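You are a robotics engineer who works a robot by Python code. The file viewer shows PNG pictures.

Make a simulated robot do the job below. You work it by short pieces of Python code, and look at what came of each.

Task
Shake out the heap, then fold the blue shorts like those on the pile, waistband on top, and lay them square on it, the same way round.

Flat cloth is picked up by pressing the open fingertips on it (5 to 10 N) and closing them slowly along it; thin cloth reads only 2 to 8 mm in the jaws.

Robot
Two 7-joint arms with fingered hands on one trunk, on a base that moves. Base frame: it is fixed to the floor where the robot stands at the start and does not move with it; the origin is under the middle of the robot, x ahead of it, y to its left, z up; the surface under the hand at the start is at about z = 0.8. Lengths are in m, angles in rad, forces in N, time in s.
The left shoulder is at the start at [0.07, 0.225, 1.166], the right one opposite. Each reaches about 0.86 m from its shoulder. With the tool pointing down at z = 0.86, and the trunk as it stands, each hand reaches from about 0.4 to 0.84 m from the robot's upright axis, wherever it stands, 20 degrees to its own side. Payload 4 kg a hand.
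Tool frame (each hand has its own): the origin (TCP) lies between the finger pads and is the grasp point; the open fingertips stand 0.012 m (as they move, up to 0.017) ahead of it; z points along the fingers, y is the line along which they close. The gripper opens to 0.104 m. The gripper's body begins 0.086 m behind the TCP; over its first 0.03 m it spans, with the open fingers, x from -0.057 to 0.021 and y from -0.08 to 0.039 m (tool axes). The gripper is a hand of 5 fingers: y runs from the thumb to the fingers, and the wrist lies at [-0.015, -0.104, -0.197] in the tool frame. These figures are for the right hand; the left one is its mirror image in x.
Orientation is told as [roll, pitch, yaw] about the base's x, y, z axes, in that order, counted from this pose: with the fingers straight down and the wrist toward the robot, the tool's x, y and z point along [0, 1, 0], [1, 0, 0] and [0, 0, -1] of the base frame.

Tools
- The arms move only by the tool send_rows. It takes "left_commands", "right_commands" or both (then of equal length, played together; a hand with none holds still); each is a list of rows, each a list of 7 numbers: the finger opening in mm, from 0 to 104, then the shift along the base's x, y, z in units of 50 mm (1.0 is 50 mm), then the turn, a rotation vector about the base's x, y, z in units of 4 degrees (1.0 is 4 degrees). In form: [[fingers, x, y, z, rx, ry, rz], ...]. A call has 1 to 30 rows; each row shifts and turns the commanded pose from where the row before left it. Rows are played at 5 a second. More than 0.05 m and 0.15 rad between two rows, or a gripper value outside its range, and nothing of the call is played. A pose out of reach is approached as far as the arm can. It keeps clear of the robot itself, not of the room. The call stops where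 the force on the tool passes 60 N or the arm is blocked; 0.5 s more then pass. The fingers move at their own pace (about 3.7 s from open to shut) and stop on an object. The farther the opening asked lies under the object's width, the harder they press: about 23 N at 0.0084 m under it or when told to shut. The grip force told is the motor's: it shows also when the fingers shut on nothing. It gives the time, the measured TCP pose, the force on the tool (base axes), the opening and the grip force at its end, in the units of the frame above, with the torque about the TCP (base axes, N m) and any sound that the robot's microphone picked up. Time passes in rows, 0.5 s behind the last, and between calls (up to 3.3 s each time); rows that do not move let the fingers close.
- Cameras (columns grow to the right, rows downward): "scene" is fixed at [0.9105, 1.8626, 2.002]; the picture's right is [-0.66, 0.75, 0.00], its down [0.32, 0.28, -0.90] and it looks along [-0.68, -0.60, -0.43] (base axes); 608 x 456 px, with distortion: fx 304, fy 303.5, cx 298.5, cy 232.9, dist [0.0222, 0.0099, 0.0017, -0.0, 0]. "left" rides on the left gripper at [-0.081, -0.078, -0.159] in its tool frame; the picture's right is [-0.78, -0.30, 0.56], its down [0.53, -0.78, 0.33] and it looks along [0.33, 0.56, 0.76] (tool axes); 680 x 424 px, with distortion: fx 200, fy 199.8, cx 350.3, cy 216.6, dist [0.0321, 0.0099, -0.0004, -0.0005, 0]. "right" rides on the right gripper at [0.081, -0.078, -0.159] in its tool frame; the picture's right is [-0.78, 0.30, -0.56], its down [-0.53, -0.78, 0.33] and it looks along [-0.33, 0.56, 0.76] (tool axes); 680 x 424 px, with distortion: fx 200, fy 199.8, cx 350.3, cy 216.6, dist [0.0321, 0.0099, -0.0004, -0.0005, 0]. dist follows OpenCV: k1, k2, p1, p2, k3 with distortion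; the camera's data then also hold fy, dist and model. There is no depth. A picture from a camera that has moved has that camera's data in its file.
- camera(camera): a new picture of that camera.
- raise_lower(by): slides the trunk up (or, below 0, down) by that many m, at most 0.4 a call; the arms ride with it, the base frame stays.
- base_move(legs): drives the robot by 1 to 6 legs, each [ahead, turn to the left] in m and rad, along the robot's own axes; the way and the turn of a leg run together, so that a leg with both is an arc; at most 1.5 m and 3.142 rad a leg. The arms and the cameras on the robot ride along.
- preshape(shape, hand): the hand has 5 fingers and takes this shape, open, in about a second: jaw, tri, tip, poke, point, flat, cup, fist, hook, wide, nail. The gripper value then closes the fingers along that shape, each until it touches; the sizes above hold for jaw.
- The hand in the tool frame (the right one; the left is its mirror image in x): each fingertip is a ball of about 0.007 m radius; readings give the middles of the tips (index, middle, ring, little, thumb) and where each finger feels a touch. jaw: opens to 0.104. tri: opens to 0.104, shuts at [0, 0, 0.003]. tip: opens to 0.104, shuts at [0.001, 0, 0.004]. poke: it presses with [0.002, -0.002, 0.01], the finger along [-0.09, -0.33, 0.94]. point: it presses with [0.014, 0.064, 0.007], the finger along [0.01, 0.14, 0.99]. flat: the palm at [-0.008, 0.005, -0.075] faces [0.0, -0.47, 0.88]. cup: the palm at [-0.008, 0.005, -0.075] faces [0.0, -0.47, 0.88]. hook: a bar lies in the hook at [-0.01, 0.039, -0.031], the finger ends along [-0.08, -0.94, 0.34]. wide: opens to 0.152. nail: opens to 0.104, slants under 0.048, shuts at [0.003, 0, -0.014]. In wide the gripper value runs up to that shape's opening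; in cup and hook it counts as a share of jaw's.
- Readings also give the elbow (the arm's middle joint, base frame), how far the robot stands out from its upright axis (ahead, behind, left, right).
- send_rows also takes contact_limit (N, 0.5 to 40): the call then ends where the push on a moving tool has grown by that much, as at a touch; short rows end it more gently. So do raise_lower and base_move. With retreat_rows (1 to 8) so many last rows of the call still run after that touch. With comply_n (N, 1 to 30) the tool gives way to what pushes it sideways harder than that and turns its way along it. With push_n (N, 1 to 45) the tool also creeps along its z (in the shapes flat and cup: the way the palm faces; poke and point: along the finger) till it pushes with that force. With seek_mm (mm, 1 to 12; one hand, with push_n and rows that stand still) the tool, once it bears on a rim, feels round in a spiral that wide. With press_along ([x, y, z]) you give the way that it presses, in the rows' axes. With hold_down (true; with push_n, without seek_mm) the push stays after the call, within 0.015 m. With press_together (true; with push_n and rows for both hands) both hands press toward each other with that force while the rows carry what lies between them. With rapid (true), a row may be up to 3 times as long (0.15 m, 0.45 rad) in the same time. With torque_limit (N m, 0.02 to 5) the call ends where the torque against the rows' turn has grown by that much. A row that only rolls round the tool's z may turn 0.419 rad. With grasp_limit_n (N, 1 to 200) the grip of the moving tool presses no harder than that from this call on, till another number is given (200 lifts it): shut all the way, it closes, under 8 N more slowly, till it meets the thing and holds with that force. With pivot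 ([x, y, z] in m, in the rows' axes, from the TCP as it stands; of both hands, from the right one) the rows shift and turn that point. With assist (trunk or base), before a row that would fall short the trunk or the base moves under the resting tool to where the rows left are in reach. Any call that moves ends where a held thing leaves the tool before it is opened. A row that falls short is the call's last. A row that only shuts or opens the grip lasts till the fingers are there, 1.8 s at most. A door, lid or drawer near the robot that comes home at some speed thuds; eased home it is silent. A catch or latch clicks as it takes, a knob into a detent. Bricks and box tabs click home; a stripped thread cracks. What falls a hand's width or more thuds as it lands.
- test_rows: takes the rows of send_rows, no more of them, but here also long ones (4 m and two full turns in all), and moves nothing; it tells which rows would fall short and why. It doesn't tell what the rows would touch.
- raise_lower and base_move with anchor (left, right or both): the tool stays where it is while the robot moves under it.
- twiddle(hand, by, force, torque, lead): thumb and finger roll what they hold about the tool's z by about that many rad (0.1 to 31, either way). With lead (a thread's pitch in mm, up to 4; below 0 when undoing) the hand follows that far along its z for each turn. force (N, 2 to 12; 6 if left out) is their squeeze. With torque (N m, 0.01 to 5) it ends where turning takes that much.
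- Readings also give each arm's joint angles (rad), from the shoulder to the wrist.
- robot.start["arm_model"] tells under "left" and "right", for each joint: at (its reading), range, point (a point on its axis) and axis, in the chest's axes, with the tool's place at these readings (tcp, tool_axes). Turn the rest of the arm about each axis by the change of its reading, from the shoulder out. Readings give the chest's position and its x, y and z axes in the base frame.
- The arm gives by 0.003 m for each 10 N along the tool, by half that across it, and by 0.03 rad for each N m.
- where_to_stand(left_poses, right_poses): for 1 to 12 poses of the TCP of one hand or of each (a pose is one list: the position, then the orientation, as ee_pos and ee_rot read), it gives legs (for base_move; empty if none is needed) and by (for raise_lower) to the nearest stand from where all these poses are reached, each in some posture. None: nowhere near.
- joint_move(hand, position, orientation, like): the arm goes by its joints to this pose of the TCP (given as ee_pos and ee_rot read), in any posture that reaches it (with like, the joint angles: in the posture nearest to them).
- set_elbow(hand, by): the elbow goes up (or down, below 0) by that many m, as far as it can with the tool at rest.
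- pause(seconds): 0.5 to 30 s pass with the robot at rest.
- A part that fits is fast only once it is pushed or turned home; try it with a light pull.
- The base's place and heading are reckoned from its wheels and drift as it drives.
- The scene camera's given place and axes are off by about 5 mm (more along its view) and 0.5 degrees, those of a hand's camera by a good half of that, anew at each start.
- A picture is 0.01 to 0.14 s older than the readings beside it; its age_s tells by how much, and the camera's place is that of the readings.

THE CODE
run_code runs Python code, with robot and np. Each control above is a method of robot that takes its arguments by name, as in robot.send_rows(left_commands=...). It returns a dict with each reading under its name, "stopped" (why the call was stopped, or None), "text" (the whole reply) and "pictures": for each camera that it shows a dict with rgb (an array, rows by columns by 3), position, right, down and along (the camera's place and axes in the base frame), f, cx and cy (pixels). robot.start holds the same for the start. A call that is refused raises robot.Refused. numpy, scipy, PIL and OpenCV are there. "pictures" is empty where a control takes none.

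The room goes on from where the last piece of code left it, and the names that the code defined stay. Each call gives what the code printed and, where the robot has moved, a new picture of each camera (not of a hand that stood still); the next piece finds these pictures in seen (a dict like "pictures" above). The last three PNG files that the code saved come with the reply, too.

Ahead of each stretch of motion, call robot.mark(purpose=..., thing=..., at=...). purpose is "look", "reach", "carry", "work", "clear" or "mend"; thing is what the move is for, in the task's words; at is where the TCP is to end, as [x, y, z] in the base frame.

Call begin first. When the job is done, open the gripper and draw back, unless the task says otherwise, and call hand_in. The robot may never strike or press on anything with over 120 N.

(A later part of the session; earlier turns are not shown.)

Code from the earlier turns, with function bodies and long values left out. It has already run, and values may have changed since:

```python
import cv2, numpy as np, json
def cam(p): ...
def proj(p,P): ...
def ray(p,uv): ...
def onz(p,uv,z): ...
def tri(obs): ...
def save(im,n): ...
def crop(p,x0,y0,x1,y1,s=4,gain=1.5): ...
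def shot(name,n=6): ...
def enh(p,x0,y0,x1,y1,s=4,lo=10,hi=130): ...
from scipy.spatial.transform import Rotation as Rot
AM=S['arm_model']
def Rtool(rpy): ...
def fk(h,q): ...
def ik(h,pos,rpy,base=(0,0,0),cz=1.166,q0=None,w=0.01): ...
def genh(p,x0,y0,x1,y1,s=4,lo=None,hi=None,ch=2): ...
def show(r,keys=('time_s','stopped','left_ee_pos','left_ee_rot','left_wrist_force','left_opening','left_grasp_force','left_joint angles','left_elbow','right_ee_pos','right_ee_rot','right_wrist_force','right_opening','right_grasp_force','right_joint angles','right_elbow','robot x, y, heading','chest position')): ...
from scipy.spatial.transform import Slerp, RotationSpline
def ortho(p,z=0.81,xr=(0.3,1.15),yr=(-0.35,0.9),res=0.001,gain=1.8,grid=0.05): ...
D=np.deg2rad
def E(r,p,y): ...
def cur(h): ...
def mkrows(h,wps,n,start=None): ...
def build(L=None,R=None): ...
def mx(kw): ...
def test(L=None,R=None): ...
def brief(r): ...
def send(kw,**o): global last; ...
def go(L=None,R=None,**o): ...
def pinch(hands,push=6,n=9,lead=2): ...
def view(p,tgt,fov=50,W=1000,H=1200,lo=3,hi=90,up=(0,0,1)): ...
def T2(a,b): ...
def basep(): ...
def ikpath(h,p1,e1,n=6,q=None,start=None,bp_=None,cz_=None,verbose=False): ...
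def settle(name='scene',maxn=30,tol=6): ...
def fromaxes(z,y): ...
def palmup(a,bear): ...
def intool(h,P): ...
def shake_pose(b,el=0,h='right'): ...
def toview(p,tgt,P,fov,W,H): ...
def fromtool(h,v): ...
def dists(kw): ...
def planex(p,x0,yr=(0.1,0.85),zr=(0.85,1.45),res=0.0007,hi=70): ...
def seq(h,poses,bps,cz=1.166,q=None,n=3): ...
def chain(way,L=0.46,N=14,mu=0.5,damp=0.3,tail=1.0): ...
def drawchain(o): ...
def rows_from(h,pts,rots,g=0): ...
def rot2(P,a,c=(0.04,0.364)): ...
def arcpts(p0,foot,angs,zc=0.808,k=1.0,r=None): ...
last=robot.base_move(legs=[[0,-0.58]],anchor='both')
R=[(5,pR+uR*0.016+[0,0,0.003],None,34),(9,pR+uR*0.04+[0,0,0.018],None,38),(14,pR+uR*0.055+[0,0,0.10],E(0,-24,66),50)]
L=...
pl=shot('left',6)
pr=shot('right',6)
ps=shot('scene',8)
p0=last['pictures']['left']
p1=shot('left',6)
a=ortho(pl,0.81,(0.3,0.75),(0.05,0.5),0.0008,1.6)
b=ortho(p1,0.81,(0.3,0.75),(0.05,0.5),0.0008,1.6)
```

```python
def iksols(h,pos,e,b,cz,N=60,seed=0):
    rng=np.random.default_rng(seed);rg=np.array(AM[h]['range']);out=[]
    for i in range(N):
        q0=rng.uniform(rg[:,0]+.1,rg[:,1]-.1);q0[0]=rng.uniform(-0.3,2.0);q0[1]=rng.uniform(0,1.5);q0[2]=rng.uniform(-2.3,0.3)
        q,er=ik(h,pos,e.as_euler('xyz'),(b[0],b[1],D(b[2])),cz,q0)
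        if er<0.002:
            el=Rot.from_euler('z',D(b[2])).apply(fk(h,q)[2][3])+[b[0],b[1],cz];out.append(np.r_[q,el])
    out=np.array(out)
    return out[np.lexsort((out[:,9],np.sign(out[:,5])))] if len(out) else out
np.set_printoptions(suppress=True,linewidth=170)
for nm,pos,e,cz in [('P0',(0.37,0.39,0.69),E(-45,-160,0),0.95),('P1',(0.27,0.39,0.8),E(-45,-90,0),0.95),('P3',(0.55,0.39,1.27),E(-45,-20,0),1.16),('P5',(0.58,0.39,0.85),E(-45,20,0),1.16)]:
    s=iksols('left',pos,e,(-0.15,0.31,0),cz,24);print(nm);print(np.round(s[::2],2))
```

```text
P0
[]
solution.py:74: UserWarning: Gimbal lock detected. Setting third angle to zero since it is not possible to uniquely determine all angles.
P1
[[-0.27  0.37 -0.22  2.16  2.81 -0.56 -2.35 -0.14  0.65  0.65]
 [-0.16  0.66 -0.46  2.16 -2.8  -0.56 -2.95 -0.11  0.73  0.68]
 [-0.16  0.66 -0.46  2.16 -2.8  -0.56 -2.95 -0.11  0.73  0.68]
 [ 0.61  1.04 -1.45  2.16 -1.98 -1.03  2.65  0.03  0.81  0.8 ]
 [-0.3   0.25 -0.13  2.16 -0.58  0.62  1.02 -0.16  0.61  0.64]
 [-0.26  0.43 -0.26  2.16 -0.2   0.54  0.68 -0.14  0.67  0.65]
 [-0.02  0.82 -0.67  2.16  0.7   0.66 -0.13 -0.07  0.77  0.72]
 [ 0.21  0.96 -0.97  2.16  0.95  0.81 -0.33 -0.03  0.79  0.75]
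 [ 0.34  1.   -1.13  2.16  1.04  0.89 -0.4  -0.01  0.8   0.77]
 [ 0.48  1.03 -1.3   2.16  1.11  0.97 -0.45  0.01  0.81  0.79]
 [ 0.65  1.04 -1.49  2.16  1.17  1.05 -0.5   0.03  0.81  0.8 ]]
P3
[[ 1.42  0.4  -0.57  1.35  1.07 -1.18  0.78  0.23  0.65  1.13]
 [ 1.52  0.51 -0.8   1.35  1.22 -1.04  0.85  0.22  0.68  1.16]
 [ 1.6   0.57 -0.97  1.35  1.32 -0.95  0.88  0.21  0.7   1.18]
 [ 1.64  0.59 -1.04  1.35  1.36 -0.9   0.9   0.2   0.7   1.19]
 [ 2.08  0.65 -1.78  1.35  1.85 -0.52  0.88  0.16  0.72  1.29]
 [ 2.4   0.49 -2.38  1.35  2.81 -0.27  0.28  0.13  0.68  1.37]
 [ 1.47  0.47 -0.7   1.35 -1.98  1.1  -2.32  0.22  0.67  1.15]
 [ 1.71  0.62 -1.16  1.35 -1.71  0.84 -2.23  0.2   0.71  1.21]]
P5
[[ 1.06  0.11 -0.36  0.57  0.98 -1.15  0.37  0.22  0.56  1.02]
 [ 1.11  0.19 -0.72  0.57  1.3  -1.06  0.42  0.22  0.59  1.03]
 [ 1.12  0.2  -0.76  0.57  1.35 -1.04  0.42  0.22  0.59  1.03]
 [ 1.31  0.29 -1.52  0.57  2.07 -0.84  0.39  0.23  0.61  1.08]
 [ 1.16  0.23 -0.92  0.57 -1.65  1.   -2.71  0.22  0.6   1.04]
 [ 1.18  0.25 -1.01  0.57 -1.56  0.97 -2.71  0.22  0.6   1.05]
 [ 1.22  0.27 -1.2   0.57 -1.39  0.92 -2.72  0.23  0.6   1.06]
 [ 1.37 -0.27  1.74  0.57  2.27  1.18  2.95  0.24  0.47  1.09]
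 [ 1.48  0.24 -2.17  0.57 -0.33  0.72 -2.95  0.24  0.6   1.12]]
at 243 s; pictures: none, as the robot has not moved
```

```python
import warnings;warnings.filterwarnings('ignore')
def seq2(h,items,q,n=5,pr=True):
    q=np.array(q,float);prev=None;W=0
    for p,e,b,cz in items:
        b=np.array((b[0],b[1],D(b[2])));worst=0;jump=0
        if prev is None: prev=(np.array(p),e,b,cz)
        sl=Slerp([0,1],Rot.concatenate([prev[1],e]))
        for a in np.linspace(1/n,1,n):
            q1,er=ik(h,prev[0]*(1-a)+a*np.array(p),sl(a).as_euler('xyz'),prev[2]*(1-a)+a*b,prev[3]*(1-a)+a*cz,q);worst=max(worst,er);jump=max(jump,np.abs(q1-q).max());q=q1
        pts=Rot.from_euler('z',b[2]).apply(fk(h,q)[2])+[b[0],b[1],cz]
        if pr: print(h,np.round(p,2),np.round(q,2),'err %.3f jump %.2f'%(worst,jump),'elb',np.round(pts[3],2),'wr',np.round(pts[5],2))
        prev=(np.array(p),e,b,cz);W=max(W,worst)
    return q,W
B=(-0.12,0.32,0)
for al in (35,50):
  items=[((0.24,0.50,0.70),E(-al,-115,0),B,0.9),((0.37,0.39,0.69),E(-al,-140,0),B,0.9),((0.27,0.39,0.80),E(-al,-95,0),B,0.9),((0.30,0.39,1.05),E(-al,-80,0),B,1.16),((0.55,0.39,1.27),E(-al,-35,0),B,1.16),((0.33,0.39,1.05),E(-al,-15,0),B,1.16),((0.58,0.39,0.86),E(-al,20,0),B,1.16)]
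  s=iksols('left',items[0][0],items[0][1],B,0.9,30);print(np.round(s[::3],2))
  for q0 in (s[s[:,5]>0][len(s[s[:,5]>0])//2],s[s[:,5]<0][len(s[s[:,5]<0])//2] if (s[:,5]<0).any() else None):
    if q0 is not None: print('-- al',al);seq2('left',items,q0[:7])
```

```text
[[-0.4   0.15  0.13  1.85  2.81 -1.36 -2.54 -0.16  0.6   0.59]
 [ 0.65  1.07 -1.76  1.85 -2.33 -1.71  2.51  0.05  0.83  0.76]
 [-0.4   0.12  0.15  1.85 -0.35  1.36  0.63 -0.16  0.59  0.59]
 [-0.32  0.72 -0.39  1.85  0.25  1.33 -0.01 -0.11  0.76  0.65]
 [-0.09  0.95 -0.79  1.85  0.51  1.44 -0.3  -0.05  0.81  0.7 ]
 [ 0.16  1.05 -1.14  1.85  0.65  1.54 -0.44 -0.01  0.82  0.72]
 [ 0.36  1.08 -1.39  1.85  0.72  1.61 -0.53  0.01  0.83  0.74]
 [ 0.69  1.07 -1.82  1.85  0.83  1.72 -0.65  0.06  0.83  0.76]]
-- al 35
left [0.24 0.5  0.7 ] [-0.02  0.98 -0.89  1.85  0.55  1.47 -0.34] err 0.000 jump 0.00 elb [-0.04  0.81  0.7 ] wr [0.15 0.63 0.54]
left [0.37 0.39 0.69] [ 0.49  0.4  -0.96  1.12  0.26  1.69 -0.29] err 0.000 jump 0.20 elb [0.11 0.66 0.63] wr [0.35 0.52 0.51]
left [0.27 0.39 0.8 ] [-0.05  0.8  -0.74  2.36  0.96  0.67 -0.66] err 0.000 jump 0.31 elb [-0.05  0.77  0.66] wr [0.13 0.52 0.68]
left [0.3  0.39 1.05] [-0.13  0.67 -0.55  2.43  1.47  0.36 -0.98] err 0.000 jump 0.16 elb [-0.07  0.74  0.9 ] wr [0.13 0.52 0.97]
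left [0.55 0.39 1.27] [ 2.54  0.48 -2.52  1.6   2.81  0.09  0.13] err 0.023 jump 1.51 elb [0.13 0.69 1.4 ] wr [0.39 0.53 1.33]
left [0.33 0.39 1.05] [ 2.14  0.93 -2.52  2.46  2.81  0.74 -0.34] err 0.077 jump 0.23 elb [0.13 0.8  1.26] wr [0.19 0.55 1.09]
left [0.58 0.39 0.86] [ 1.46  0.36 -1.81  0.87  2.02 -0.76  0.62] err 0.071 jump 1.51 elb [0.26 0.64 1.12] wr [0.53 0.52 1.04]
-- al 35
left [0.24 0.5  0.7 ] [ 0.46  1.08 -1.53  1.85 -2.39 -1.64  2.58] err 0.000 jump 0.00 elb [0.03 0.83 0.75] wr [0.15 0.63 0.54]
left [0.37 0.39 0.69] [ 0.73  0.48 -1.44  1.12 -2.55 -1.79  2.63] err 0.000 jump 0.20 elb [0.15 0.68 0.68] wr [0.35 0.52 0.51]
left [0.27 0.39 0.8 ] [ 0.57  1.   -1.44  2.36 -1.86 -1.08  2.23] err 0.000 jump 0.31 elb [0.06 0.81 0.74] wr [0.13 0.52 0.68]
left [0.3  0.39 1.05] [ 0.61  1.02 -1.39  2.43 -1.48 -0.98  2.15] err 0.000 jump 0.08 elb [0.06 0.82 1.01] wr [0.13 0.52 0.97]
left [0.55 0.39 1.27] [ 1.8   0.72 -1.34  1.66  1.   -0.75  1.24] err 0.000 jump 0.54 elb [0.2  0.75 1.22] wr [0.38 0.52 1.34]
left [0.33 0.39 1.05] [ 1.37  1.02 -1.3   2.46  0.71 -1.06  1.73] err 0.008 jump 0.21 elb [0.14 0.82 1.13] wr [0.2  0.52 1.17]
left [0.58 0.39 0.86] [ 1.26  0.36 -1.3   0.87  1.55 -0.96  0.68] err 0.000 jump 0.50 elb [0.25 0.64 1.07] wr [0.53 0.52 1.04]
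[[-0.32  0.33  0.08  1.8   2.81 -1.42 -2.39 -0.13  0.65  0.6 ]
 [ 0.79  1.13 -1.83  1.8  -2.43 -1.66  2.76  0.06  0.83  0.78]
 [-0.32  0.39  0.03  1.8  -0.27  1.4   0.68 -0.13  0.67  0.6 ]
 [-0.21  0.84 -0.43  1.8   0.18  1.38  0.19 -0.08  0.78  0.67]
 [ 0.11  1.07 -0.95  1.8   0.46  1.48 -0.11 -0.02  0.83  0.73]
 [ 0.28  1.11 -1.17  1.8   0.54  1.52 -0.19  0.    0.83  0.75]
 [ 0.5   1.14 -1.46  1.8   0.62  1.58 -0.28  0.03  0.84  0.76]
 [ 0.87  1.12 -1.92  1.8   0.73  1.68 -0.41  0.07  0.83  0.79]]
-- al 50
left [0.24 0.5  0.7 ] [ 0.14  1.07 -0.98  1.8   0.47  1.48 -0.12] err 0.000 jump 0.00 elb [-0.02  0.83  0.73] wr [0.18 0.66 0.56]
left [0.37 0.39 0.69] [ 0.59  0.49 -1.03  1.13  0.18  1.66 -0.13] err 0.000 jump 0.18 elb [0.12 0.69 0.66] wr [0.38 0.55 0.53]
left [0.27 0.39 0.8 ] [ 0.17  0.98 -0.86  2.28  0.86  0.74 -0.26] err 0.000 jump 0.28 elb [-0.    0.81  0.71] wr [0.16 0.55 0.69]
left [0.3  0.39 1.05] [ 0.14  0.96 -0.76  2.32  1.17  0.52 -0.32] err 0.000 jump 0.07 elb [-0.01  0.81  0.96] wr [0.17 0.55 0.97]
left [0.55 0.39 1.27] [ 2.33  0.67 -2.23  1.62  2.81  0.07  0.01] err 0.000 jump 0.71 elb [0.15 0.74 1.34] wr [0.4  0.55 1.3 ]
left [0.33 0.39 1.05] [ 2.22  0.98 -2.52  2.44  2.81  0.56 -0.15] err 0.022 jump 0.21 elb [0.11 0.81 1.26] wr [0.2  0.56 1.11]
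left [0.58 0.39 0.86] [ 1.54  0.38 -2.16  0.91  2.81 -0.53  0.24] err 0.012 jump 0.47 elb [0.26 0.65 1.14] wr [0.52 0.55 1.  ]
-- al 50
left [0.24 0.5  0.7 ] [ 0.6   1.14 -1.58  1.8  -2.5  -1.6   2.83] err 0.000 jump 0.00 elb [0.04 0.84 0.77] wr [0.18 0.66 0.56]
left [0.37 0.39 0.69] [ 0.82  0.56 -1.49  1.13 -2.65 -1.73  2.8 ] err 0.000 jump 0.18 elb [0.16 0.7  0.7 ] wr [0.38 0.55 0.53]
left [0.27 0.39 0.8 ] [ 0.72  1.1  -1.49  2.28 -2.02 -1.    2.66] err 0.000 jump 0.28 elb [0.06 0.83 0.77] wr [0.16 0.55 0.69]
left [0.3  0.39 1.05] [ 0.74  1.12 -1.45  2.32 -1.72 -0.86  2.67] err 0.000 jump 0.06 elb [0.06 0.83 1.04] wr [0.17 0.55 0.97]
left [0.55 0.39 1.27] [ 2.28  0.7  -2.15  1.62  0.31 -0.07  2.47] err 0.000 jump 0.49 elb [0.16 0.74 1.32] wr [0.4  0.55 1.3 ]
left [0.33 0.39 1.05] [ 2.08  1.08 -2.25  2.46  0.13 -0.56  2.53] err 0.000 jump 0.21 elb [0.1  0.83 1.23] wr [0.2  0.55 1.13]
left [0.58 0.39 0.86] [ 1.65  0.3  -2.52  0.95  0.35  0.49  2.95] err 0.013 jump 0.43 elb [0.27 0.63 1.17] wr [0.51 0.56 1.  ]
at 243 s; pictures: none, as the robot has not moved
```

```python
def jpath(h,q0,q1,b,cz,n=10):
    Rb=Rot.from_euler('z',D(b[2]));o=np.array([b[0],b[1],cz])
    for a in np.linspace(0,1,n+1):
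        q=np.array(q0)*(1-a)+np.array(q1)*a;t,Rm,pts=fk(h,q)
        sx=1 if h=='right' else -1
        cam=t+Rm@np.array([0.081*sx,-0.078,-0.159])
        print('%.1f'%a,'tcp',np.round(Rb.apply(t)+o,2),'cam',np.round(Rb.apply(cam)+o,2),'wr',np.round(Rb.apply(pts[5])+o,2),'elb',np.round(Rb.apply(pts[3])+o,2))
B=(-0.131,0.339,0)
qL,er=ik('left',(0.23,0.50,0.96),E(-40,-115,0).as_euler('xyz'),(B[0],B[1],0),1.166,[0.46,1.08,-1.53,1.85,-2.39,-1.64,2.58]);print(qL,er)
jpath('left',last['left_joint angles'],qL,B,1.166)
qR,er=ik('right',(0.23,0.12,0.96),E(40,-115,0).as_euler('xyz'),(B[0],B[1],0),1.166,[0.46,1.08,-1.53,1.85,-2.39,-1.64,2.58]);print(qR,er)
jpath('right',last['right_joint angles'],qR,B,1.166)
qm=np.array([1.0,1.3,-1.6,1.9,-0.6,-0.15,1.2])
print('via');jpath('right',last['right_joint angles'],qm,B,1.166,6);jpath('right',qm,qR,B,1.166,6)
```

```text
[ 0.4972  1.0539 -1.54    1.8293 -2.4281 -1.5945  2.6307] 3.69892069468445e-07
0.0 tcp [0.33 0.35 0.96] cam [0.2  0.41 1.09] wr [0.25 0.5  1.1 ] elb [0.07 0.56 0.86]
0.1 tcp [0.36 0.32 0.97] cam [0.2  0.39 1.07] wr [0.25 0.48 1.09] elb [0.07 0.59 0.86]
0.2 tcp [0.37 0.3  0.98] cam [0.2  0.38 1.05] wr [0.25 0.47 1.07] elb [0.07 0.63 0.87]
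0.3 tcp [0.37 0.28 0.99] cam [0.2  0.37 1.02] wr [0.25 0.46 1.04] elb [0.07 0.66 0.88]
0.4 tcp [0.37 0.27 0.99] cam [0.2  0.37 0.98] wr [0.25 0.46 1.  ] elb [0.07 0.69 0.89]
0.5 tcp [0.35 0.28 0.98] cam [0.19 0.37 0.95] wr [0.24 0.47 0.97] elb [0.07 0.72 0.9 ]
0.6 tcp [0.34 0.29 0.98] cam [0.18 0.39 0.91] wr [0.23 0.48 0.93] elb [0.06 0.75 0.92]
0.7 tcp [0.31 0.33 0.97] cam [0.17 0.42 0.88] wr [0.22 0.51 0.89] elb [0.06 0.77 0.94]
0.8 tcp [0.29 0.37 0.96] cam [0.15 0.45 0.85] wr [0.2  0.55 0.86] elb [0.05 0.8  0.96]
0.9 tcp [0.26 0.43 0.96] cam [0.13 0.49 0.83] wr [0.17 0.59 0.83] elb [0.04 0.82 0.98]
1.0 tcp [0.23 0.5  0.96] cam [0.11 0.54 0.82] wr [0.15 0.64 0.81] elb [0.03 0.84 1.01]
[ 0.4921  1.1577 -1.5334  1.7712 -2.4173 -1.715   2.7386] 1.1229981320860711e-06
0.0 tcp [ 0.23 -0.06  0.93] cam [ 0.08 -0.11  1.04] wr [ 0.12 -0.2   1.07] elb [-0.17 -0.2   1.16]
0.1 tcp [ 0.19 -0.1   0.86] cam [ 0.09 -0.11  1.02] wr [ 0.14 -0.19  1.05] elb [-0.15 -0.21  1.17]
0.2 tcp [ 0.16 -0.16  0.81] cam [ 0.1  -0.1   0.99] wr [ 0.16 -0.18  1.04] elb [-0.12 -0.21  1.18]
0.3 tcp [ 0.16 -0.23  0.8 ] cam [ 0.12 -0.11  0.94] wr [ 0.17 -0.17  1.01] elb [-0.09 -0.22  1.17]
0.4 tcp [ 0.19 -0.29  0.81] cam [ 0.15 -0.12  0.89] wr [ 0.18 -0.15  0.99] elb [-0.07 -0.22  1.17]
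0.5 tcp [ 0.25 -0.32  0.84] cam [ 0.19 -0.13  0.85] wr [ 0.19 -0.14  0.96] elb [-0.04 -0.22  1.15]
0.6 tcp [ 0.32 -0.29  0.88] cam [ 0.24 -0.12  0.84] wr [ 0.19 -0.12  0.93] elb [-0.02 -0.21  1.13]
0.7 tcp [ 0.37 -0.22  0.92] cam [ 0.27 -0.08  0.83] wr [ 0.19 -0.09  0.9 ] elb [-0.01 -0.21  1.11]
0.8 tcp [ 0.38 -0.1   0.95] cam [ 0.26 -0.01  0.84] wr [ 0.18 -0.07  0.87] elb [ 0.   -0.2   1.09]
0.9 tcp [0.34 0.02 0.96] cam [0.2  0.06 0.83] wr [ 0.16 -0.04  0.84] elb [ 0.01 -0.19  1.06]
1.0 tcp [0.23 0.12 0.96] cam [0.11 0.08 0.82] wr [ 0.15 -0.02  0.81] elb [ 0.01 -0.18  1.03]
via
0.0 tcp [ 0.23 -0.06  0.93] cam [ 0.08 -0.11  1.04] wr [ 0.12 -0.2   1.07] elb [-0.17 -0.2   1.16]
0.2 tcp [ 0.24 -0.1   0.87] cam [ 0.11 -0.1   1.02] wr [ 0.15 -0.18  1.06] elb [-0.14 -0.21  1.17]
0.3 tcp [ 0.28 -0.13  0.85] cam [ 0.15 -0.08  0.98] wr [ 0.18 -0.16  1.05] elb [-0.1  -0.21  1.17]
0.5 tcp [ 0.33 -0.14  0.84] cam [ 0.18 -0.07  0.95] wr [ 0.2  -0.14  1.03] elb [-0.06 -0.22  1.16]
0.7 tcp [ 0.38 -0.1   0.84] cam [ 0.21 -0.04  0.92] wr [ 0.22 -0.11  1.01] elb [-0.03 -0.21  1.15]
0.8 tcp [ 0.41 -0.04  0.84] cam [ 0.23 -0.01  0.9 ] wr [ 0.24 -0.08  0.98] elb [ 0.   -0.21  1.13]
1.0 tcp [0.41 0.04 0.83] cam [0.22 0.03 0.88] wr [ 0.25 -0.04  0.96] elb [ 0.03 -0.2   1.11]
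0.0 tcp [0.41 0.04 0.83] cam [0.22 0.03 0.88] wr [ 0.25 -0.04  0.96] elb [ 0.03 -0.2   1.11]
0.2 tcp [0.43 0.02 0.83] cam [0.24 0.04 0.85] wr [ 0.24 -0.04  0.93] elb [ 0.03 -0.2   1.1 ]
0.3 tcp [0.44 0.01 0.85] cam [0.24 0.04 0.83] wr [ 0.22 -0.03  0.9 ] elb [ 0.03 -0.19  1.08]
0.5 tcp [0.42 0.03 0.88] cam [0.24 0.06 0.82] wr [ 0.21 -0.03  0.88] elb [ 0.03 -0.19  1.07]
0.7 tcp [0.39 0.06 0.91] cam [0.22 0.07 0.82] wr [ 0.19 -0.03  0.85] elb [ 0.02 -0.19  1.06]
0.8 tcp [0.32 0.1  0.94] cam [0.17 0.08 0.82] wr [ 0.17 -0.02  0.83] elb [ 0.02 -0.18  1.05]
1.0 tcp [0.23 0.12 0.96] cam [0.11 0.08 0.82] wr [ 0.15 -0.02  0.81] elb [ 0.01 -0.18  1.03]
at 243 s; pictures: none, as the robot has not moved
```

```python
from scipy.optimize import minimize
qr0=np.array(last['right_joint angles']);qr0[4]=min(qr0[4],2.8)
o=np.array([B[0],B[1],1.166])
def pathpts(h,qs,n=8):
    out=[]
    for a,b in zip(qs[:-1],qs[1:]):
        for s in np.linspace(0,1,n+1)[(0 if not out else 1):]:
            t,Rm,_=fk(h,a*(1-s)+b*s);out.append(np.r_[t+o,(t+o-0.15*Rm[:,2])])
    return np.array(out)
def cost(qm):
    P=pathpts('right',[qr0,qm,qR]);L=np.linalg.norm(np.diff(P[:,:3],axis=0),axis=1).sum()
    return L+30*np.sum(np.clip(0.91-P[:,2],0,None)**2)+0.05*(np.abs(qm-qr0)[:4].sum()+np.abs(qm-qR)[:4].sum())
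rg=np.array(AM['right']['range'])
best=None
for q5 in (1.5,0.3,-1.2,-2.2):
    r=minimize(cost,[1.0,1.3,-1.4,2.1,q5,-0.15,0.7-q5],bounds=list(zip(rg[:,0]+.15,rg[:,1]-.15)),method='L-BFGS-B',options=dict(maxiter=40));print(round(r.fun,3),np.round(r.x,2))
    if best is None or r.fun<best.fun: best=r
qm=best.x;jpath('right',qr0,qm,B,1.166,6);jpath('right',qm,qR,B,1.166,6)
```

```text
0.764 [ 1.16  1.84 -1.53  2.34  0.5  -0.42  2.85]
0.764 [ 1.16  1.84 -1.53  2.34  0.52 -0.42  2.85]
0.781 [ 1.23  1.63 -1.53  2.36 -1.88  0.25  2.38]
0.773 [ 1.24  1.68 -1.53  2.36 -1.9   0.23  2.85]
0.0 tcp [ 0.23 -0.06  0.93] cam [ 0.08 -0.11  1.04] wr [ 0.12 -0.2   1.07] elb [-0.17 -0.2   1.16]
0.2 tcp [ 0.22 -0.06  0.91] cam [ 0.11 -0.08  1.07] wr [ 0.13 -0.18  1.07] elb [-0.17 -0.2   1.17]
0.3 tcp [ 0.22 -0.06  0.9 ] cam [ 0.15 -0.06  1.08] wr [ 0.13 -0.16  1.08] elb [-0.16 -0.2   1.18]
0.5 tcp [ 0.24 -0.06  0.9 ] cam [ 0.19 -0.05  1.09] wr [ 0.14 -0.14  1.08] elb [-0.15 -0.2   1.18]
0.7 tcp [ 0.27 -0.05  0.92] cam [ 0.22 -0.06  1.11] wr [ 0.14 -0.12  1.09] elb [-0.14 -0.21  1.19]
0.8 tcp [ 0.31 -0.04  0.95] cam [ 0.23 -0.07  1.13] wr [ 0.14 -0.1   1.09] elb [-0.13 -0.21  1.19]
1.0 tcp [ 0.33 -0.02  0.99] cam [ 0.23 -0.08  1.14] wr [ 0.14 -0.08  1.09] elb [-0.12 -0.21  1.19]
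0.0 tcp [ 0.33 -0.02  0.99] cam [ 0.23 -0.08  1.14] wr [ 0.14 -0.08  1.09] elb [-0.12 -0.21  1.19]
0.2 tcp [ 0.36 -0.07  0.95] cam [ 0.25 -0.05  1.11] wr [ 0.16 -0.08  1.05] elb [-0.09 -0.22  1.18]
0.3 tcp [ 0.39 -0.09  0.94] cam [ 0.25 -0.02  1.06] wr [ 0.17 -0.07  1.01] elb [-0.06 -0.22  1.16]
0.5 tcp [ 0.4  -0.08  0.96] cam [0.24 0.01 1.01] wr [ 0.18 -0.07  0.96] elb [-0.03 -0.21  1.14]
0.7 tcp [ 0.39 -0.02  0.97] cam [0.21 0.04 0.94] wr [ 0.18 -0.05  0.91] elb [-0.01 -0.21  1.11]
0.8 tcp [0.33 0.05 0.98] cam [0.16 0.07 0.88] wr [ 0.17 -0.04  0.86] elb [ 0.01 -0.2   1.07]
1.0 tcp [0.23 0.12 0.96] cam [0.11 0.08 0.82] wr [ 0.15 -0.02  0.81] elb [ 0.01 -0.18  1.03]
at 243 s; pictures: none, as the robot has not moved
```

```python
robot.mark(purpose='reach',thing='waistband of the blue shorts',at=[0.33,0.35,0.96])
last=robot.base_move(legs=[[-0.17,-0.339]]);brief(last);print(basep())
pl=shot('left',10);pr=shot('right',10)
save(enh(pl,0,0,680,424,2,3,150),'a');save(enh(pr,0,0,680,424,2,3,150),'b')
```

```text
t 244.8 stopped None
left [0.3335, 0.3502, 0.9596] [-10.  -20.  -44.2] F [0.5, -1.1, 0.8] open 0.0799 grip 0.0 q [0.333, 0.012, -0.232, 2.22, -2.494, 1.613, 3.009] elb [0.067, 0.56, 0.861]
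right [0.2359, -0.0653, 0.928] [ -0.1 -23.8  46.6] F [-0.3, 0.1, -1.0] open 0.0492 grip 0.1 q [1.536, 1.974, -1.876, 2.011, 2.585, -0.714, -1.466] elb [-0.17, -0.2, 1.164]
((-0.1281, 0.3359, -0.0), 1.166)
at 245 s; pictures: scene, right, left, a.png, b.png
```

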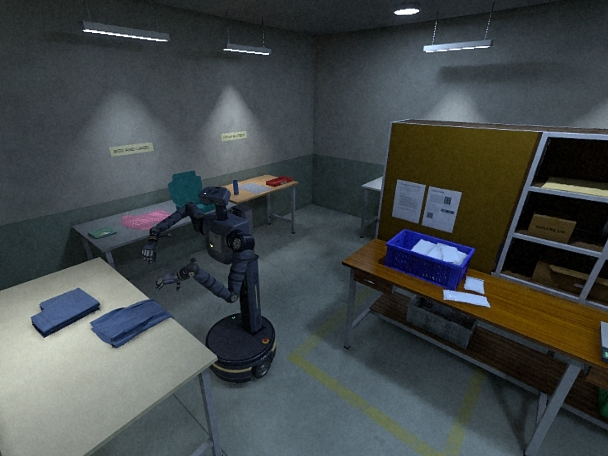

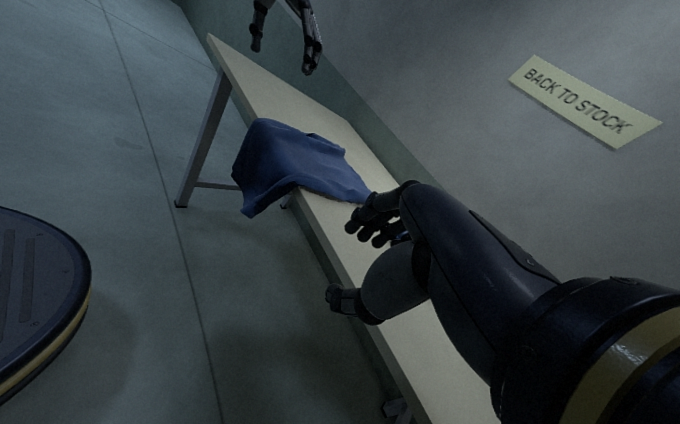

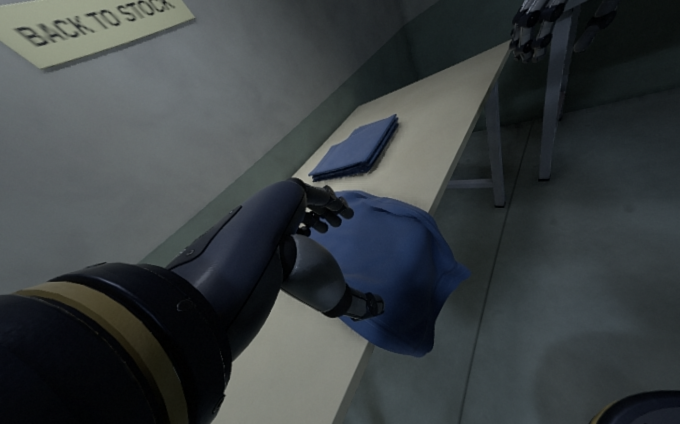

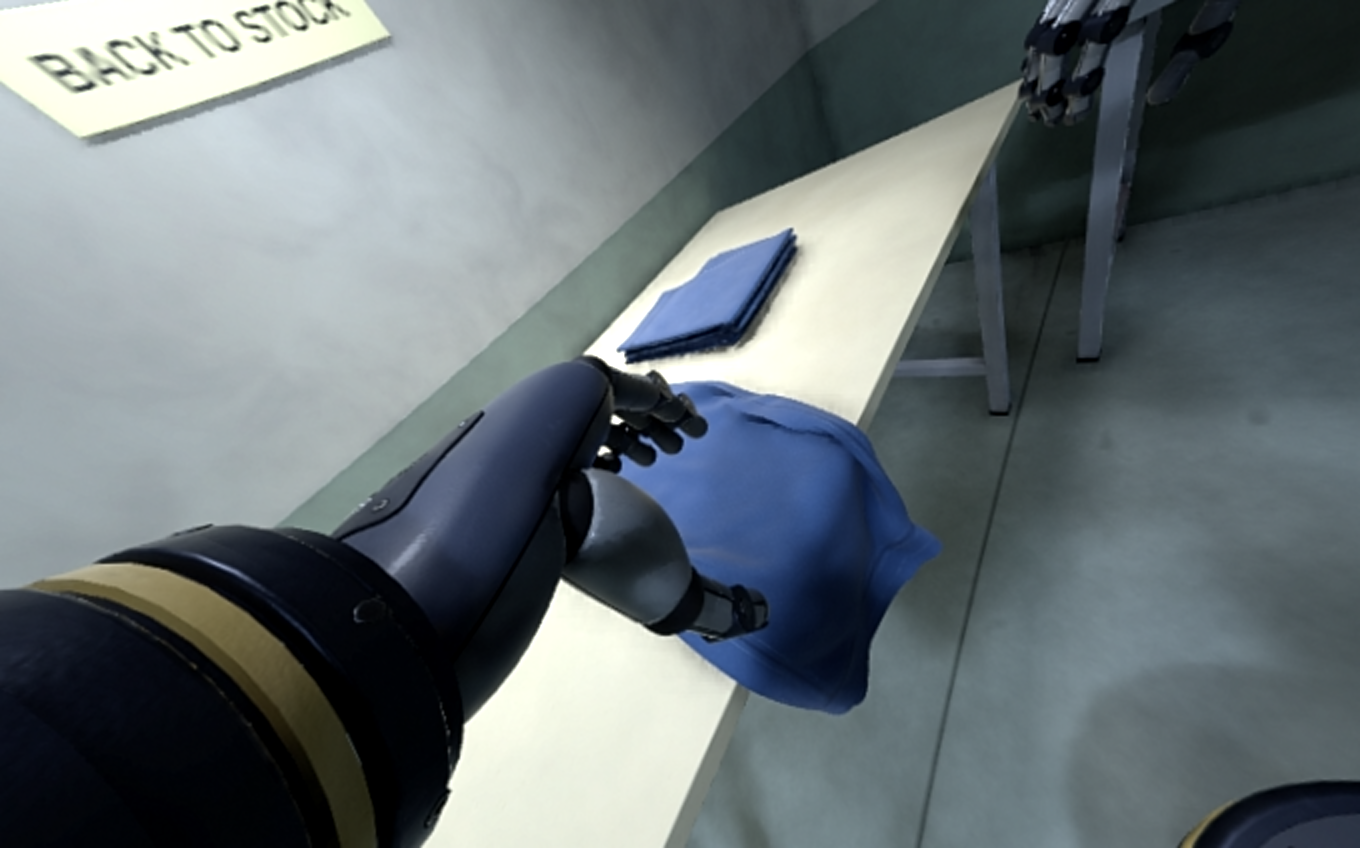

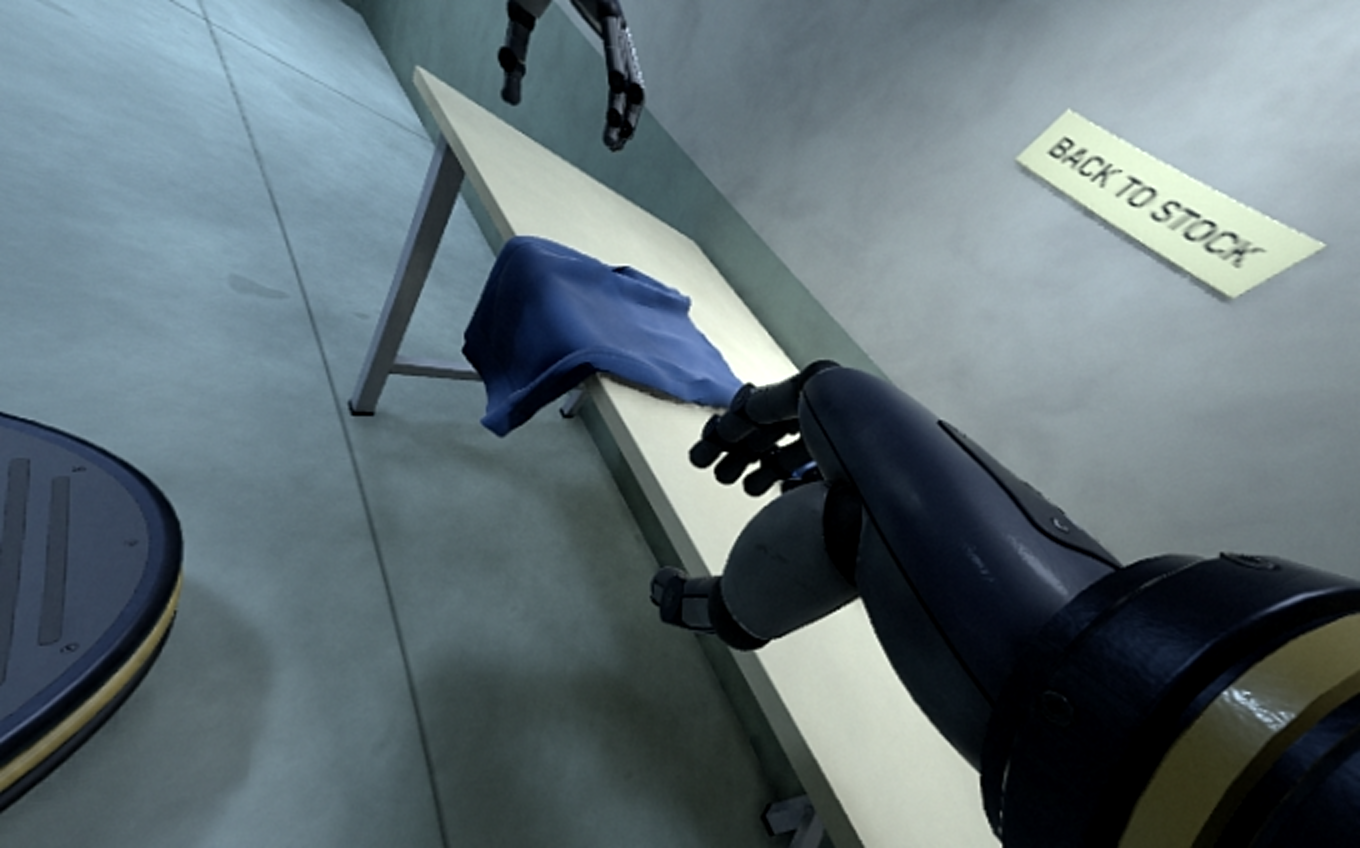

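```python
ia,ma=view(pl,(0.35,0.30,0.75),45,1200,1000,3,120);ib,mb=view(pr,(0.35,0.30,0.75),35,1200,1000,3,120)
save(ia,'a');save(ib,'b')
pl_hi,pr_hi=pl,pr
print('corner',tri([(pl,(940/2,546/2)),(pr,(490/2,424/2))]))
print('edge L',onz(pl,np.array([(747/2,692/2),(690/2,800/2),(858/2,424/2),(950/2,230/2)]),0.8))
print('edge R',onz(pr,np.array([(597/2,374/2),(700/2,560/2),(515/2,236/2),(417/2,67/2)]),0.8))
```

```text
corner (array([0.3145, 0.1953, 0.6707]), [np.float64(0.002093680851770552), np.float64(0.0020936808517707595)])
edge L [[ 0.3621  0.4052  0.8   ]
 [ 0.3675  0.472   0.8   ]
 [ 0.3744  0.155   0.8   ]
 [ 0.3812 -0.1925  0.8   ]]
edge R [[ 0.3738  0.1634  0.8   ]
 [ 0.3732 -0.0663  0.8   ]
 [ 0.3663  0.4056  0.8   ]
 [ 0.3618  0.8292  0.8   ]]
at 245 s; pictures: a.png, b.png
```

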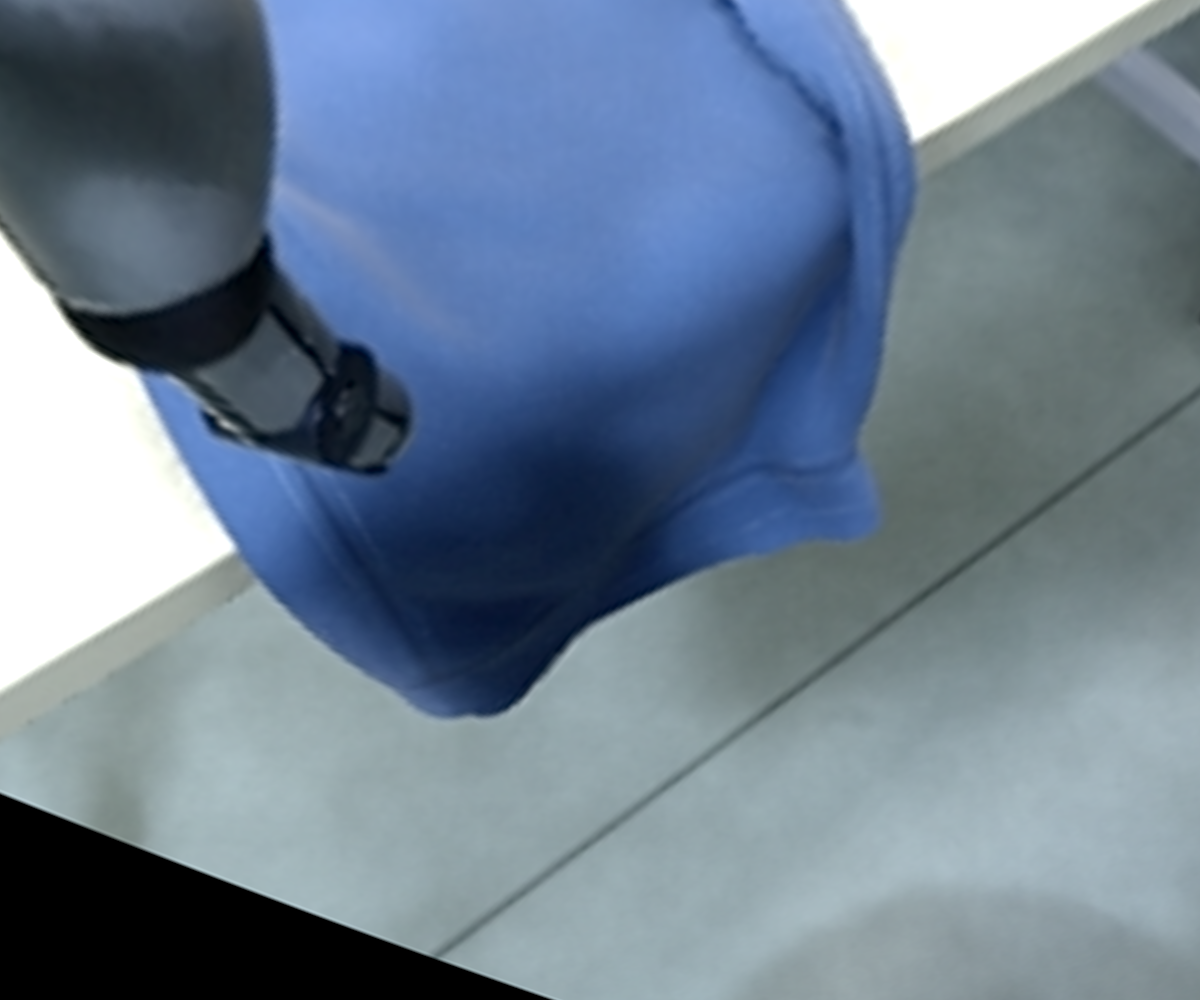

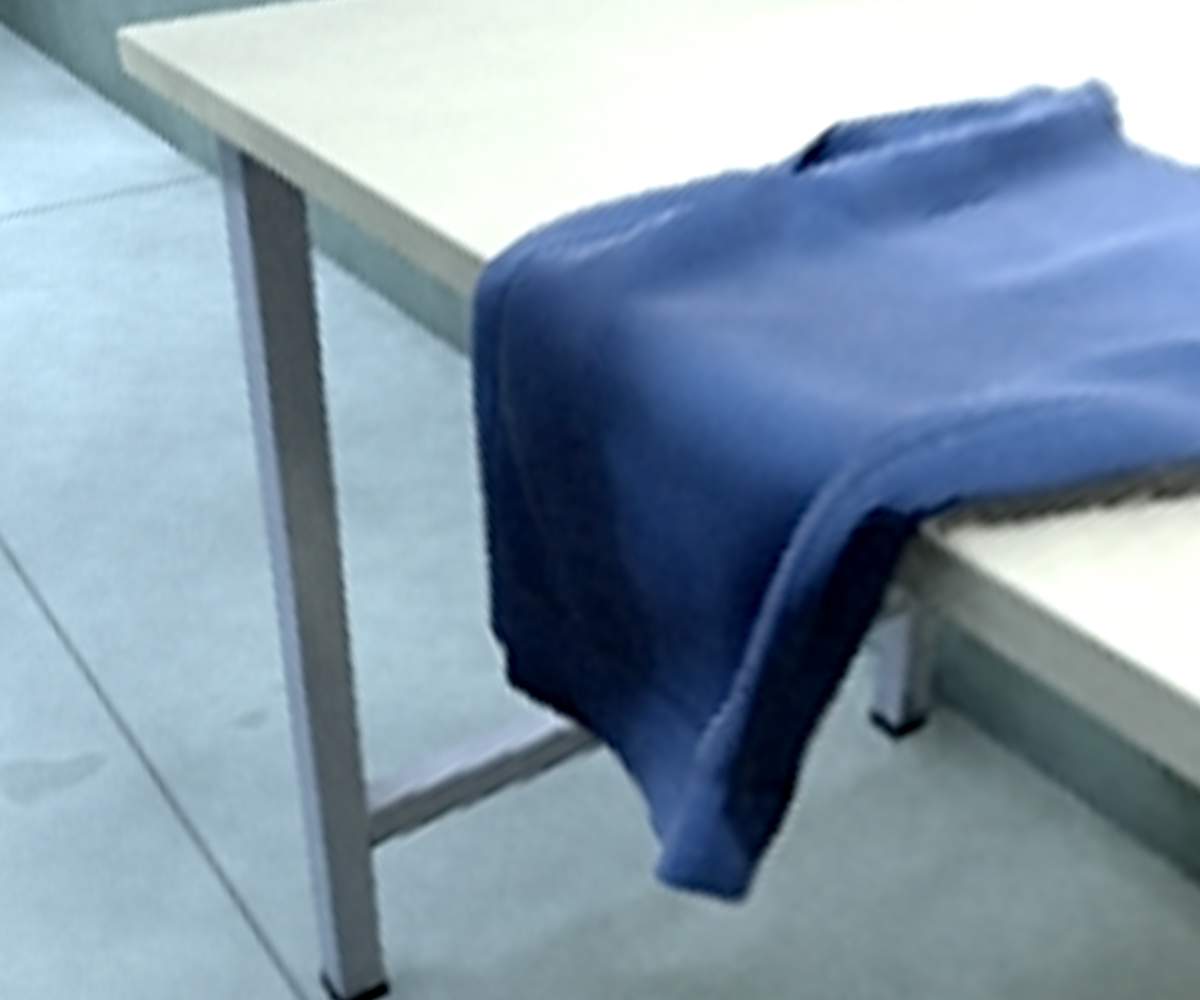

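```python
b,cz=basep()
def fkpose(h,q):
    b,cz=basep();Rb=Rot.from_euler('z',b[2]).as_matrix();t,Rm,_=fk(h,q)
    return Rb@t+[b[0],b[1],cz],Rot.from_matrix(Rb@Rm@Rtool([0,0,0]).T)
print(fkpose('right',last['right_joint angles'])[0],np.rad2deg(fkpose('right',last['right_joint angles'])[1].as_euler('xyz')))
qm=np.array([1.16,1.75,-1.53,2.28,0.3,-0.38,2.6])
pm,rm=fkpose('right',qm);print(pm,np.rad2deg(rm.as_euler('xyz')))
jpath('right',qr0,qm,B,1.166,4);jpath('right',qm,qR,B,1.166,5)
```

```text
[ 0.2352 -0.0665  0.9288] [ -0.1844 -23.962   46.5156]
[ 0.3537 -0.0045  0.9868] [ 61.4739   7.6626 -41.5545]
0.0 tcp [ 0.23 -0.06  0.93] cam [ 0.08 -0.11  1.04] wr [ 0.12 -0.2   1.07] elb [-0.17 -0.2   1.16]
0.2 tcp [ 0.23 -0.07  0.9 ] cam [ 0.13 -0.07  1.06] wr [ 0.14 -0.17  1.07] elb [-0.15 -0.2   1.17]
0.5 tcp [ 0.26 -0.07  0.9 ] cam [ 0.19 -0.04  1.08] wr [ 0.15 -0.14  1.08] elb [-0.14 -0.21  1.18]
0.8 tcp [ 0.31 -0.05  0.93] cam [ 0.23 -0.04  1.11] wr [ 0.16 -0.11  1.08] elb [-0.12 -0.21  1.18]
1.0 tcp [ 0.35 -0.    0.99] cam [ 0.24 -0.04  1.14] wr [ 0.16 -0.07  1.08] elb [-0.1  -0.21  1.18]
0.0 tcp [ 0.35 -0.    0.99] cam [ 0.24 -0.04  1.14] wr [ 0.16 -0.07  1.08] elb [-0.1  -0.21  1.18]
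0.2 tcp [ 0.38 -0.06  0.94] cam [ 0.25 -0.01  1.08] wr [ 0.18 -0.07  1.03] elb [-0.06 -0.22  1.17]
0.4 tcp [ 0.41 -0.07  0.95] cam [0.25 0.01 1.02] wr [ 0.19 -0.07  0.98] elb [-0.03 -0.21  1.14]
0.6 tcp [ 0.4  -0.03  0.97] cam [0.22 0.04 0.95] wr [ 0.19 -0.05  0.92] elb [-0.01 -0.21  1.11]
0.8 tcp [0.35 0.05 0.98] cam [0.18 0.07 0.88] wr [ 0.17 -0.04  0.86] elb [ 0.01 -0.2   1.07]
1.0 tcp [0.23 0.12 0.96] cam [0.11 0.08 0.82] wr [ 0.15 -0.02  0.81] elb [ 0.01 -0.18  1.03]
at 245 s; pictures: none, as the robot has not moved
```

```python
fl=lambda v:[float(x) for x in v]
robot.mark(purpose='reach',thing='waistband of the blue shorts',at=[0.23,0.50,0.70])
last=robot.joint_move(hand='left',position=[0.23,0.50,0.96],orientation=fl(E(-40,-115,0).as_euler('xyz')),like=fl(qL));brief(last)
robot.mark(purpose='reach',thing='waistband of the blue shorts',at=[0.23,0.12,0.70])
last=robot.joint_move(hand='right',position=fl(pm),orientation=fl(rm.as_euler('xyz')),like=fl(qm));brief(last)
last=robot.joint_move(hand='right',position=[0.23,0.12,0.96],orientation=fl(E(40,-115,0).as_euler('xyz')),like=fl(qR));brief(last)
if last['stopped'] is None and cur('left')[0][0]<0.25 and cur('right')[0][0]<0.25:
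    last=robot.raise_lower(by=-0.26);brief(last)
pl=shot('left',10);pr=shot('right',10)
ia,ma=view(pl,(0.36,0.30,0.70),50,1200,1000,2,70);ib,mb=view(pr,(0.36,0.30,0.70),50,1200,1000,2,70)
save(ia,'a');save(ib,'b')
```

```text
Traceback (most recent call last):
  File "code105", line 4, in <module>
    last=robot.joint_move(hand='left',position=[0.23,0.50,0.96],orientation=fl(E(-40,-115,0).as_euler('xyz')),like=fl(qL));brief(last)
Refused: it found no way there; nothing moved
at 245 s; pictures: scene
```

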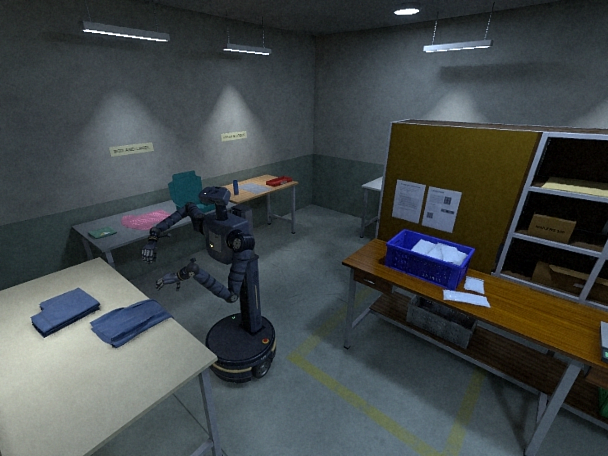

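```python
test([(24,(0.23,0.50,0.96),E(-40,-115,0),100)],None)
test([(12,(0.36,0.40,1.0),E(-30,-65,-20),100),(24,(0.23,0.50,0.96),E(-40,-115,0),100)],None)
test(None,[(24,(0.23,0.12,0.96),E(40,-115,0),100)])
print(robot.where_to_stand(left_poses=[[0.23,0.50,0.96]+fl(E(-40,-115,0).as_euler('xyz'))])['text'])
```

```text
{'left_commands': (np.float64(0.01), np.float64(0.067))}
every row is in reach
left fingertips at the last pose, as now bent (base frame): [[0.208, 0.493, 1.002], [0.218, 0.506, 1.007], [0.225, 0.522, 1.01], [0.225, 0.541, 1.008], [0.251, 0.498, 0.918]]
{'left_commands': (np.float64(0.018), np.float64(0.074))}
every row is in reach
left fingertips at the last pose, as now bent (base frame): [[0.208, 0.493, 1.003], [0.218, 0.506, 1.007], [0.225, 0.521, 1.011], [0.225, 0.541, 1.008], [0.251, 0.498, 0.918]]
{'right_commands': (np.float64(0.01), np.float64(0.063))}
right hand would fall short: row 12, 13, 14, 15, 16, 17, 18, 19, 20, 21, 22, 23, 24 (row 12: joint 2, 3 at its end (1 is at the shoulder); short by 0.004 m and 0.017 rad; another posture of the arm reaches the last pose; with assist the robot looks for a place from which the rows are in reach)
right fingertips at the last pose, as now bent (base frame): [[0.215, 0.127, 0.989], [0.225, 0.114, 0.993], [0.232, 0.098, 0.997], [0.231, 0.08, 0.998], [0.245, 0.122, 0.931]]
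legs: []
by: 0.0
at 245 s; pictures: scene
```

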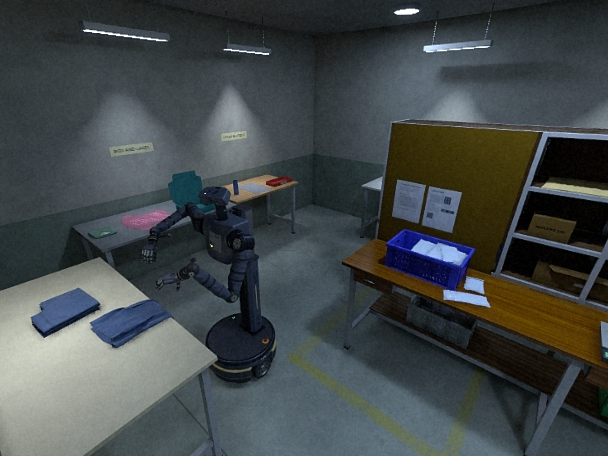

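```python
def longtest(h,poses,g=50,sub=1):
    P=[];Rr=[];p0,r0=cur(h)
    for p,e in poses:
        sl=Slerp([0,1],Rot.concatenate([r0,e]))
        for a in np.linspace(1/sub,1,sub): P.append(p0*(1-a)+a*np.array(p));Rr.append(sl(a))
        p0,r0=np.array(p),e
    t=robot.test_rows(**{h+'_commands':rows_from(h,P,Rr,g)})['text'];print(h,t.split('\n')[0])
def plan(s,al=40,y=0.37):
    return [((0.23,0.31+s*0.19,0.96),E(-s*al,-115,0)),((0.37,y,0.95),E(-s*al,-140,0)),((0.27,y,1.06),E(-s*al,-95,0)),((0.55,y,1.27),E(-s*al,-35,0)),((0.35,y,1.05),E(-s*al,-15,0)),((0.58,y,0.86),E(-s*al,20,0))]
longtest('left',plan(1),sub=4)
longtest('left',[((0.36,0.40,1.0),E(-30,-65,-20))]+plan(1),sub=4)
longtest('left',plan(1,30),sub=4)
longtest('left',plan(1,55),sub=4)
```

```text
left every row is in reach
left every row is in reach
left every row is in reach
left every row is in reach
at 245 s; pictures: scene
```

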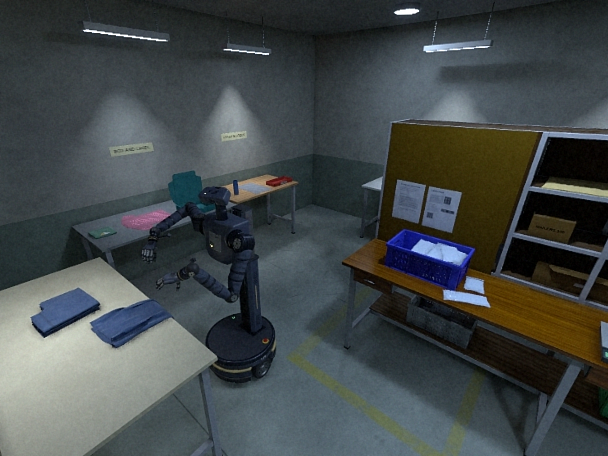

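```python
for via in [((0.30,0.0,0.93),E(20,-60,10)),((0.33,0.0,0.95),E(30,-50,0)),((0.30,-0.05,0.90),E(20,-80,10)),((0.36,0.05,0.95),E(35,-30,-10)),(pm,rm)]:
    print(via[0]);longtest('right',[via]+plan(-1,40,0.23),sub=4)
```

```text
(0.3, 0.0, 0.93)
right right hand would fall short: row 4, 5, 6, 7, 8, 9, 10, 11, 12, 13, 14, 15, 16, 17, 18, 19, 20, 21, 22, 23, 24, 25, 26, 27, 28 (row 4: joint 2, 3 at its end (1 is at the shoulder); short by 0.017 m and 0.157 rad; another posture of the arm reaches the last pose; with assist the robot looks for a place from which the rows are in reach)
(0.33, 0.0, 0.95)
right right hand would fall short: row 4, 5, 6, 7, 8, 9, 10, 11, 12, 13, 14, 15, 16, 17, 18, 19, 20, 21, 22, 23, 24, 25, 26 (row 4: joint 3, 5 at its end (1 is at the shoulder); short by 0.025 m and 0.175 rad; another posture of the arm reaches the last pose; with assist the robot looks for a place from which the rows are in reach)
(0.3, -0.05, 0.9)
right right hand would fall short: row 3, 4, 5, 6, 7, 8, 9, 10, 11, 12, 13, 14, 15, 16, 17, 18, 19, 20, 21, 22, 23, 24, 25, 26, 27, 28 (row 3: joint 2, 3 at its end (1 is at the shoulder); short by 0.005 m and 0.07 rad; another posture of the arm reaches the last pose; with assist the robot looks for a place from which the rows are in reach)
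(0.36, 0.05, 0.95)
right right hand would fall short: row 21, 22, 23, 24, 25, 26 (row 21: joint 3, 5 at its end (1 is at the shoulder); short by 0.013 m and 0.017 rad; another posture of the arm reaches the last pose; with assist the robot looks for a place from which the rows are in reach)
[ 0.3537 -0.0045  0.9868]
right right hand would fall short: row 21, 22, 23, 24, 25, 26 (row 21: joint 3, 5 at its end (1 is at the shoulder); short by 0.013 m and 0.017 rad; another posture of the arm reaches the last pose; with assist the robot looks for a place from which the rows are in reach)
at 245 s; pictures: scene
```

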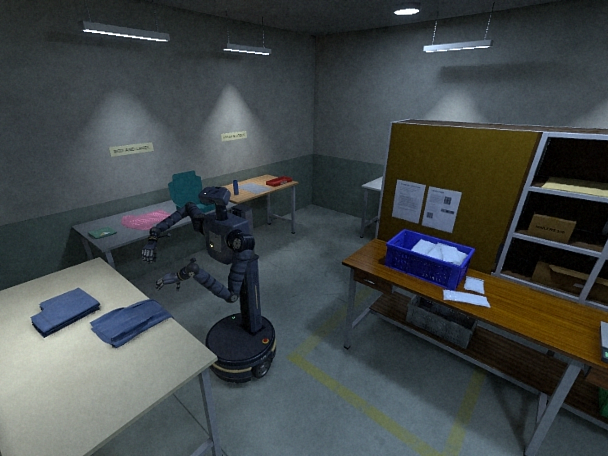

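```python
robot.mark(purpose='reach',thing='waistband of the blue shorts',at=[0.23,0.12,0.70])
last=robot.joint_move(hand='right',position=fl(pm),orientation=fl(rm.as_euler('xyz')),like=fl(qm));brief(last)
q0=np.array(last['right_joint angles'])
vias=[fkpose('right',q0*(1-a)+qR*a) for a in (0.33,0.66)]
for v in vias: print(v[0],np.rad2deg(v[1].as_euler('xyz')))
longtest('right',vias+plan(-1,40,0.23),sub=3)
longtest('right',plan(-1,40,0.23),sub=4)
```

```text
t 249.8 stopped None
left [0.3327, 0.3498, 0.9601] [ -9.9 -20.  -44.2] F [-0.2, -1.0, -0.3] open 0.0799 grip 0.0 q [0.332, 0.012, -0.232, 2.218, -2.494, 1.609, 3.007] elb [0.066, 0.561, 0.861]
right [0.3537, -0.004, 0.987] [ 61.5   7.7 -41.5] F [-1.7, -4.6, 0.0] open 0.0492 grip 0.1 q [1.192, 1.749, -1.56, 2.279, 0.309, -0.382, 2.588] elb [-0.094, -0.217, 1.182]
[ 0.4054 -0.0752  0.9427] [ 38.6306 -35.2858 -39.4412]
[ 0.3961 -0.0123  0.9721] [ 21.1012 -78.3121 -12.368 ]
right every row is in reach
right right hand would fall short: row 1, 2, 3, 4, 5, 6, 7, 8, 9, 10, 11, 12 (row 1: joint 3, 7 at its end (1 is at the shoulder); short by 0.01 m and 0.122 rad; another posture of the arm reaches the last pose; with assist the robot looks for a place from which the rows are in reach)
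at 250 s; pictures: scene, right
```

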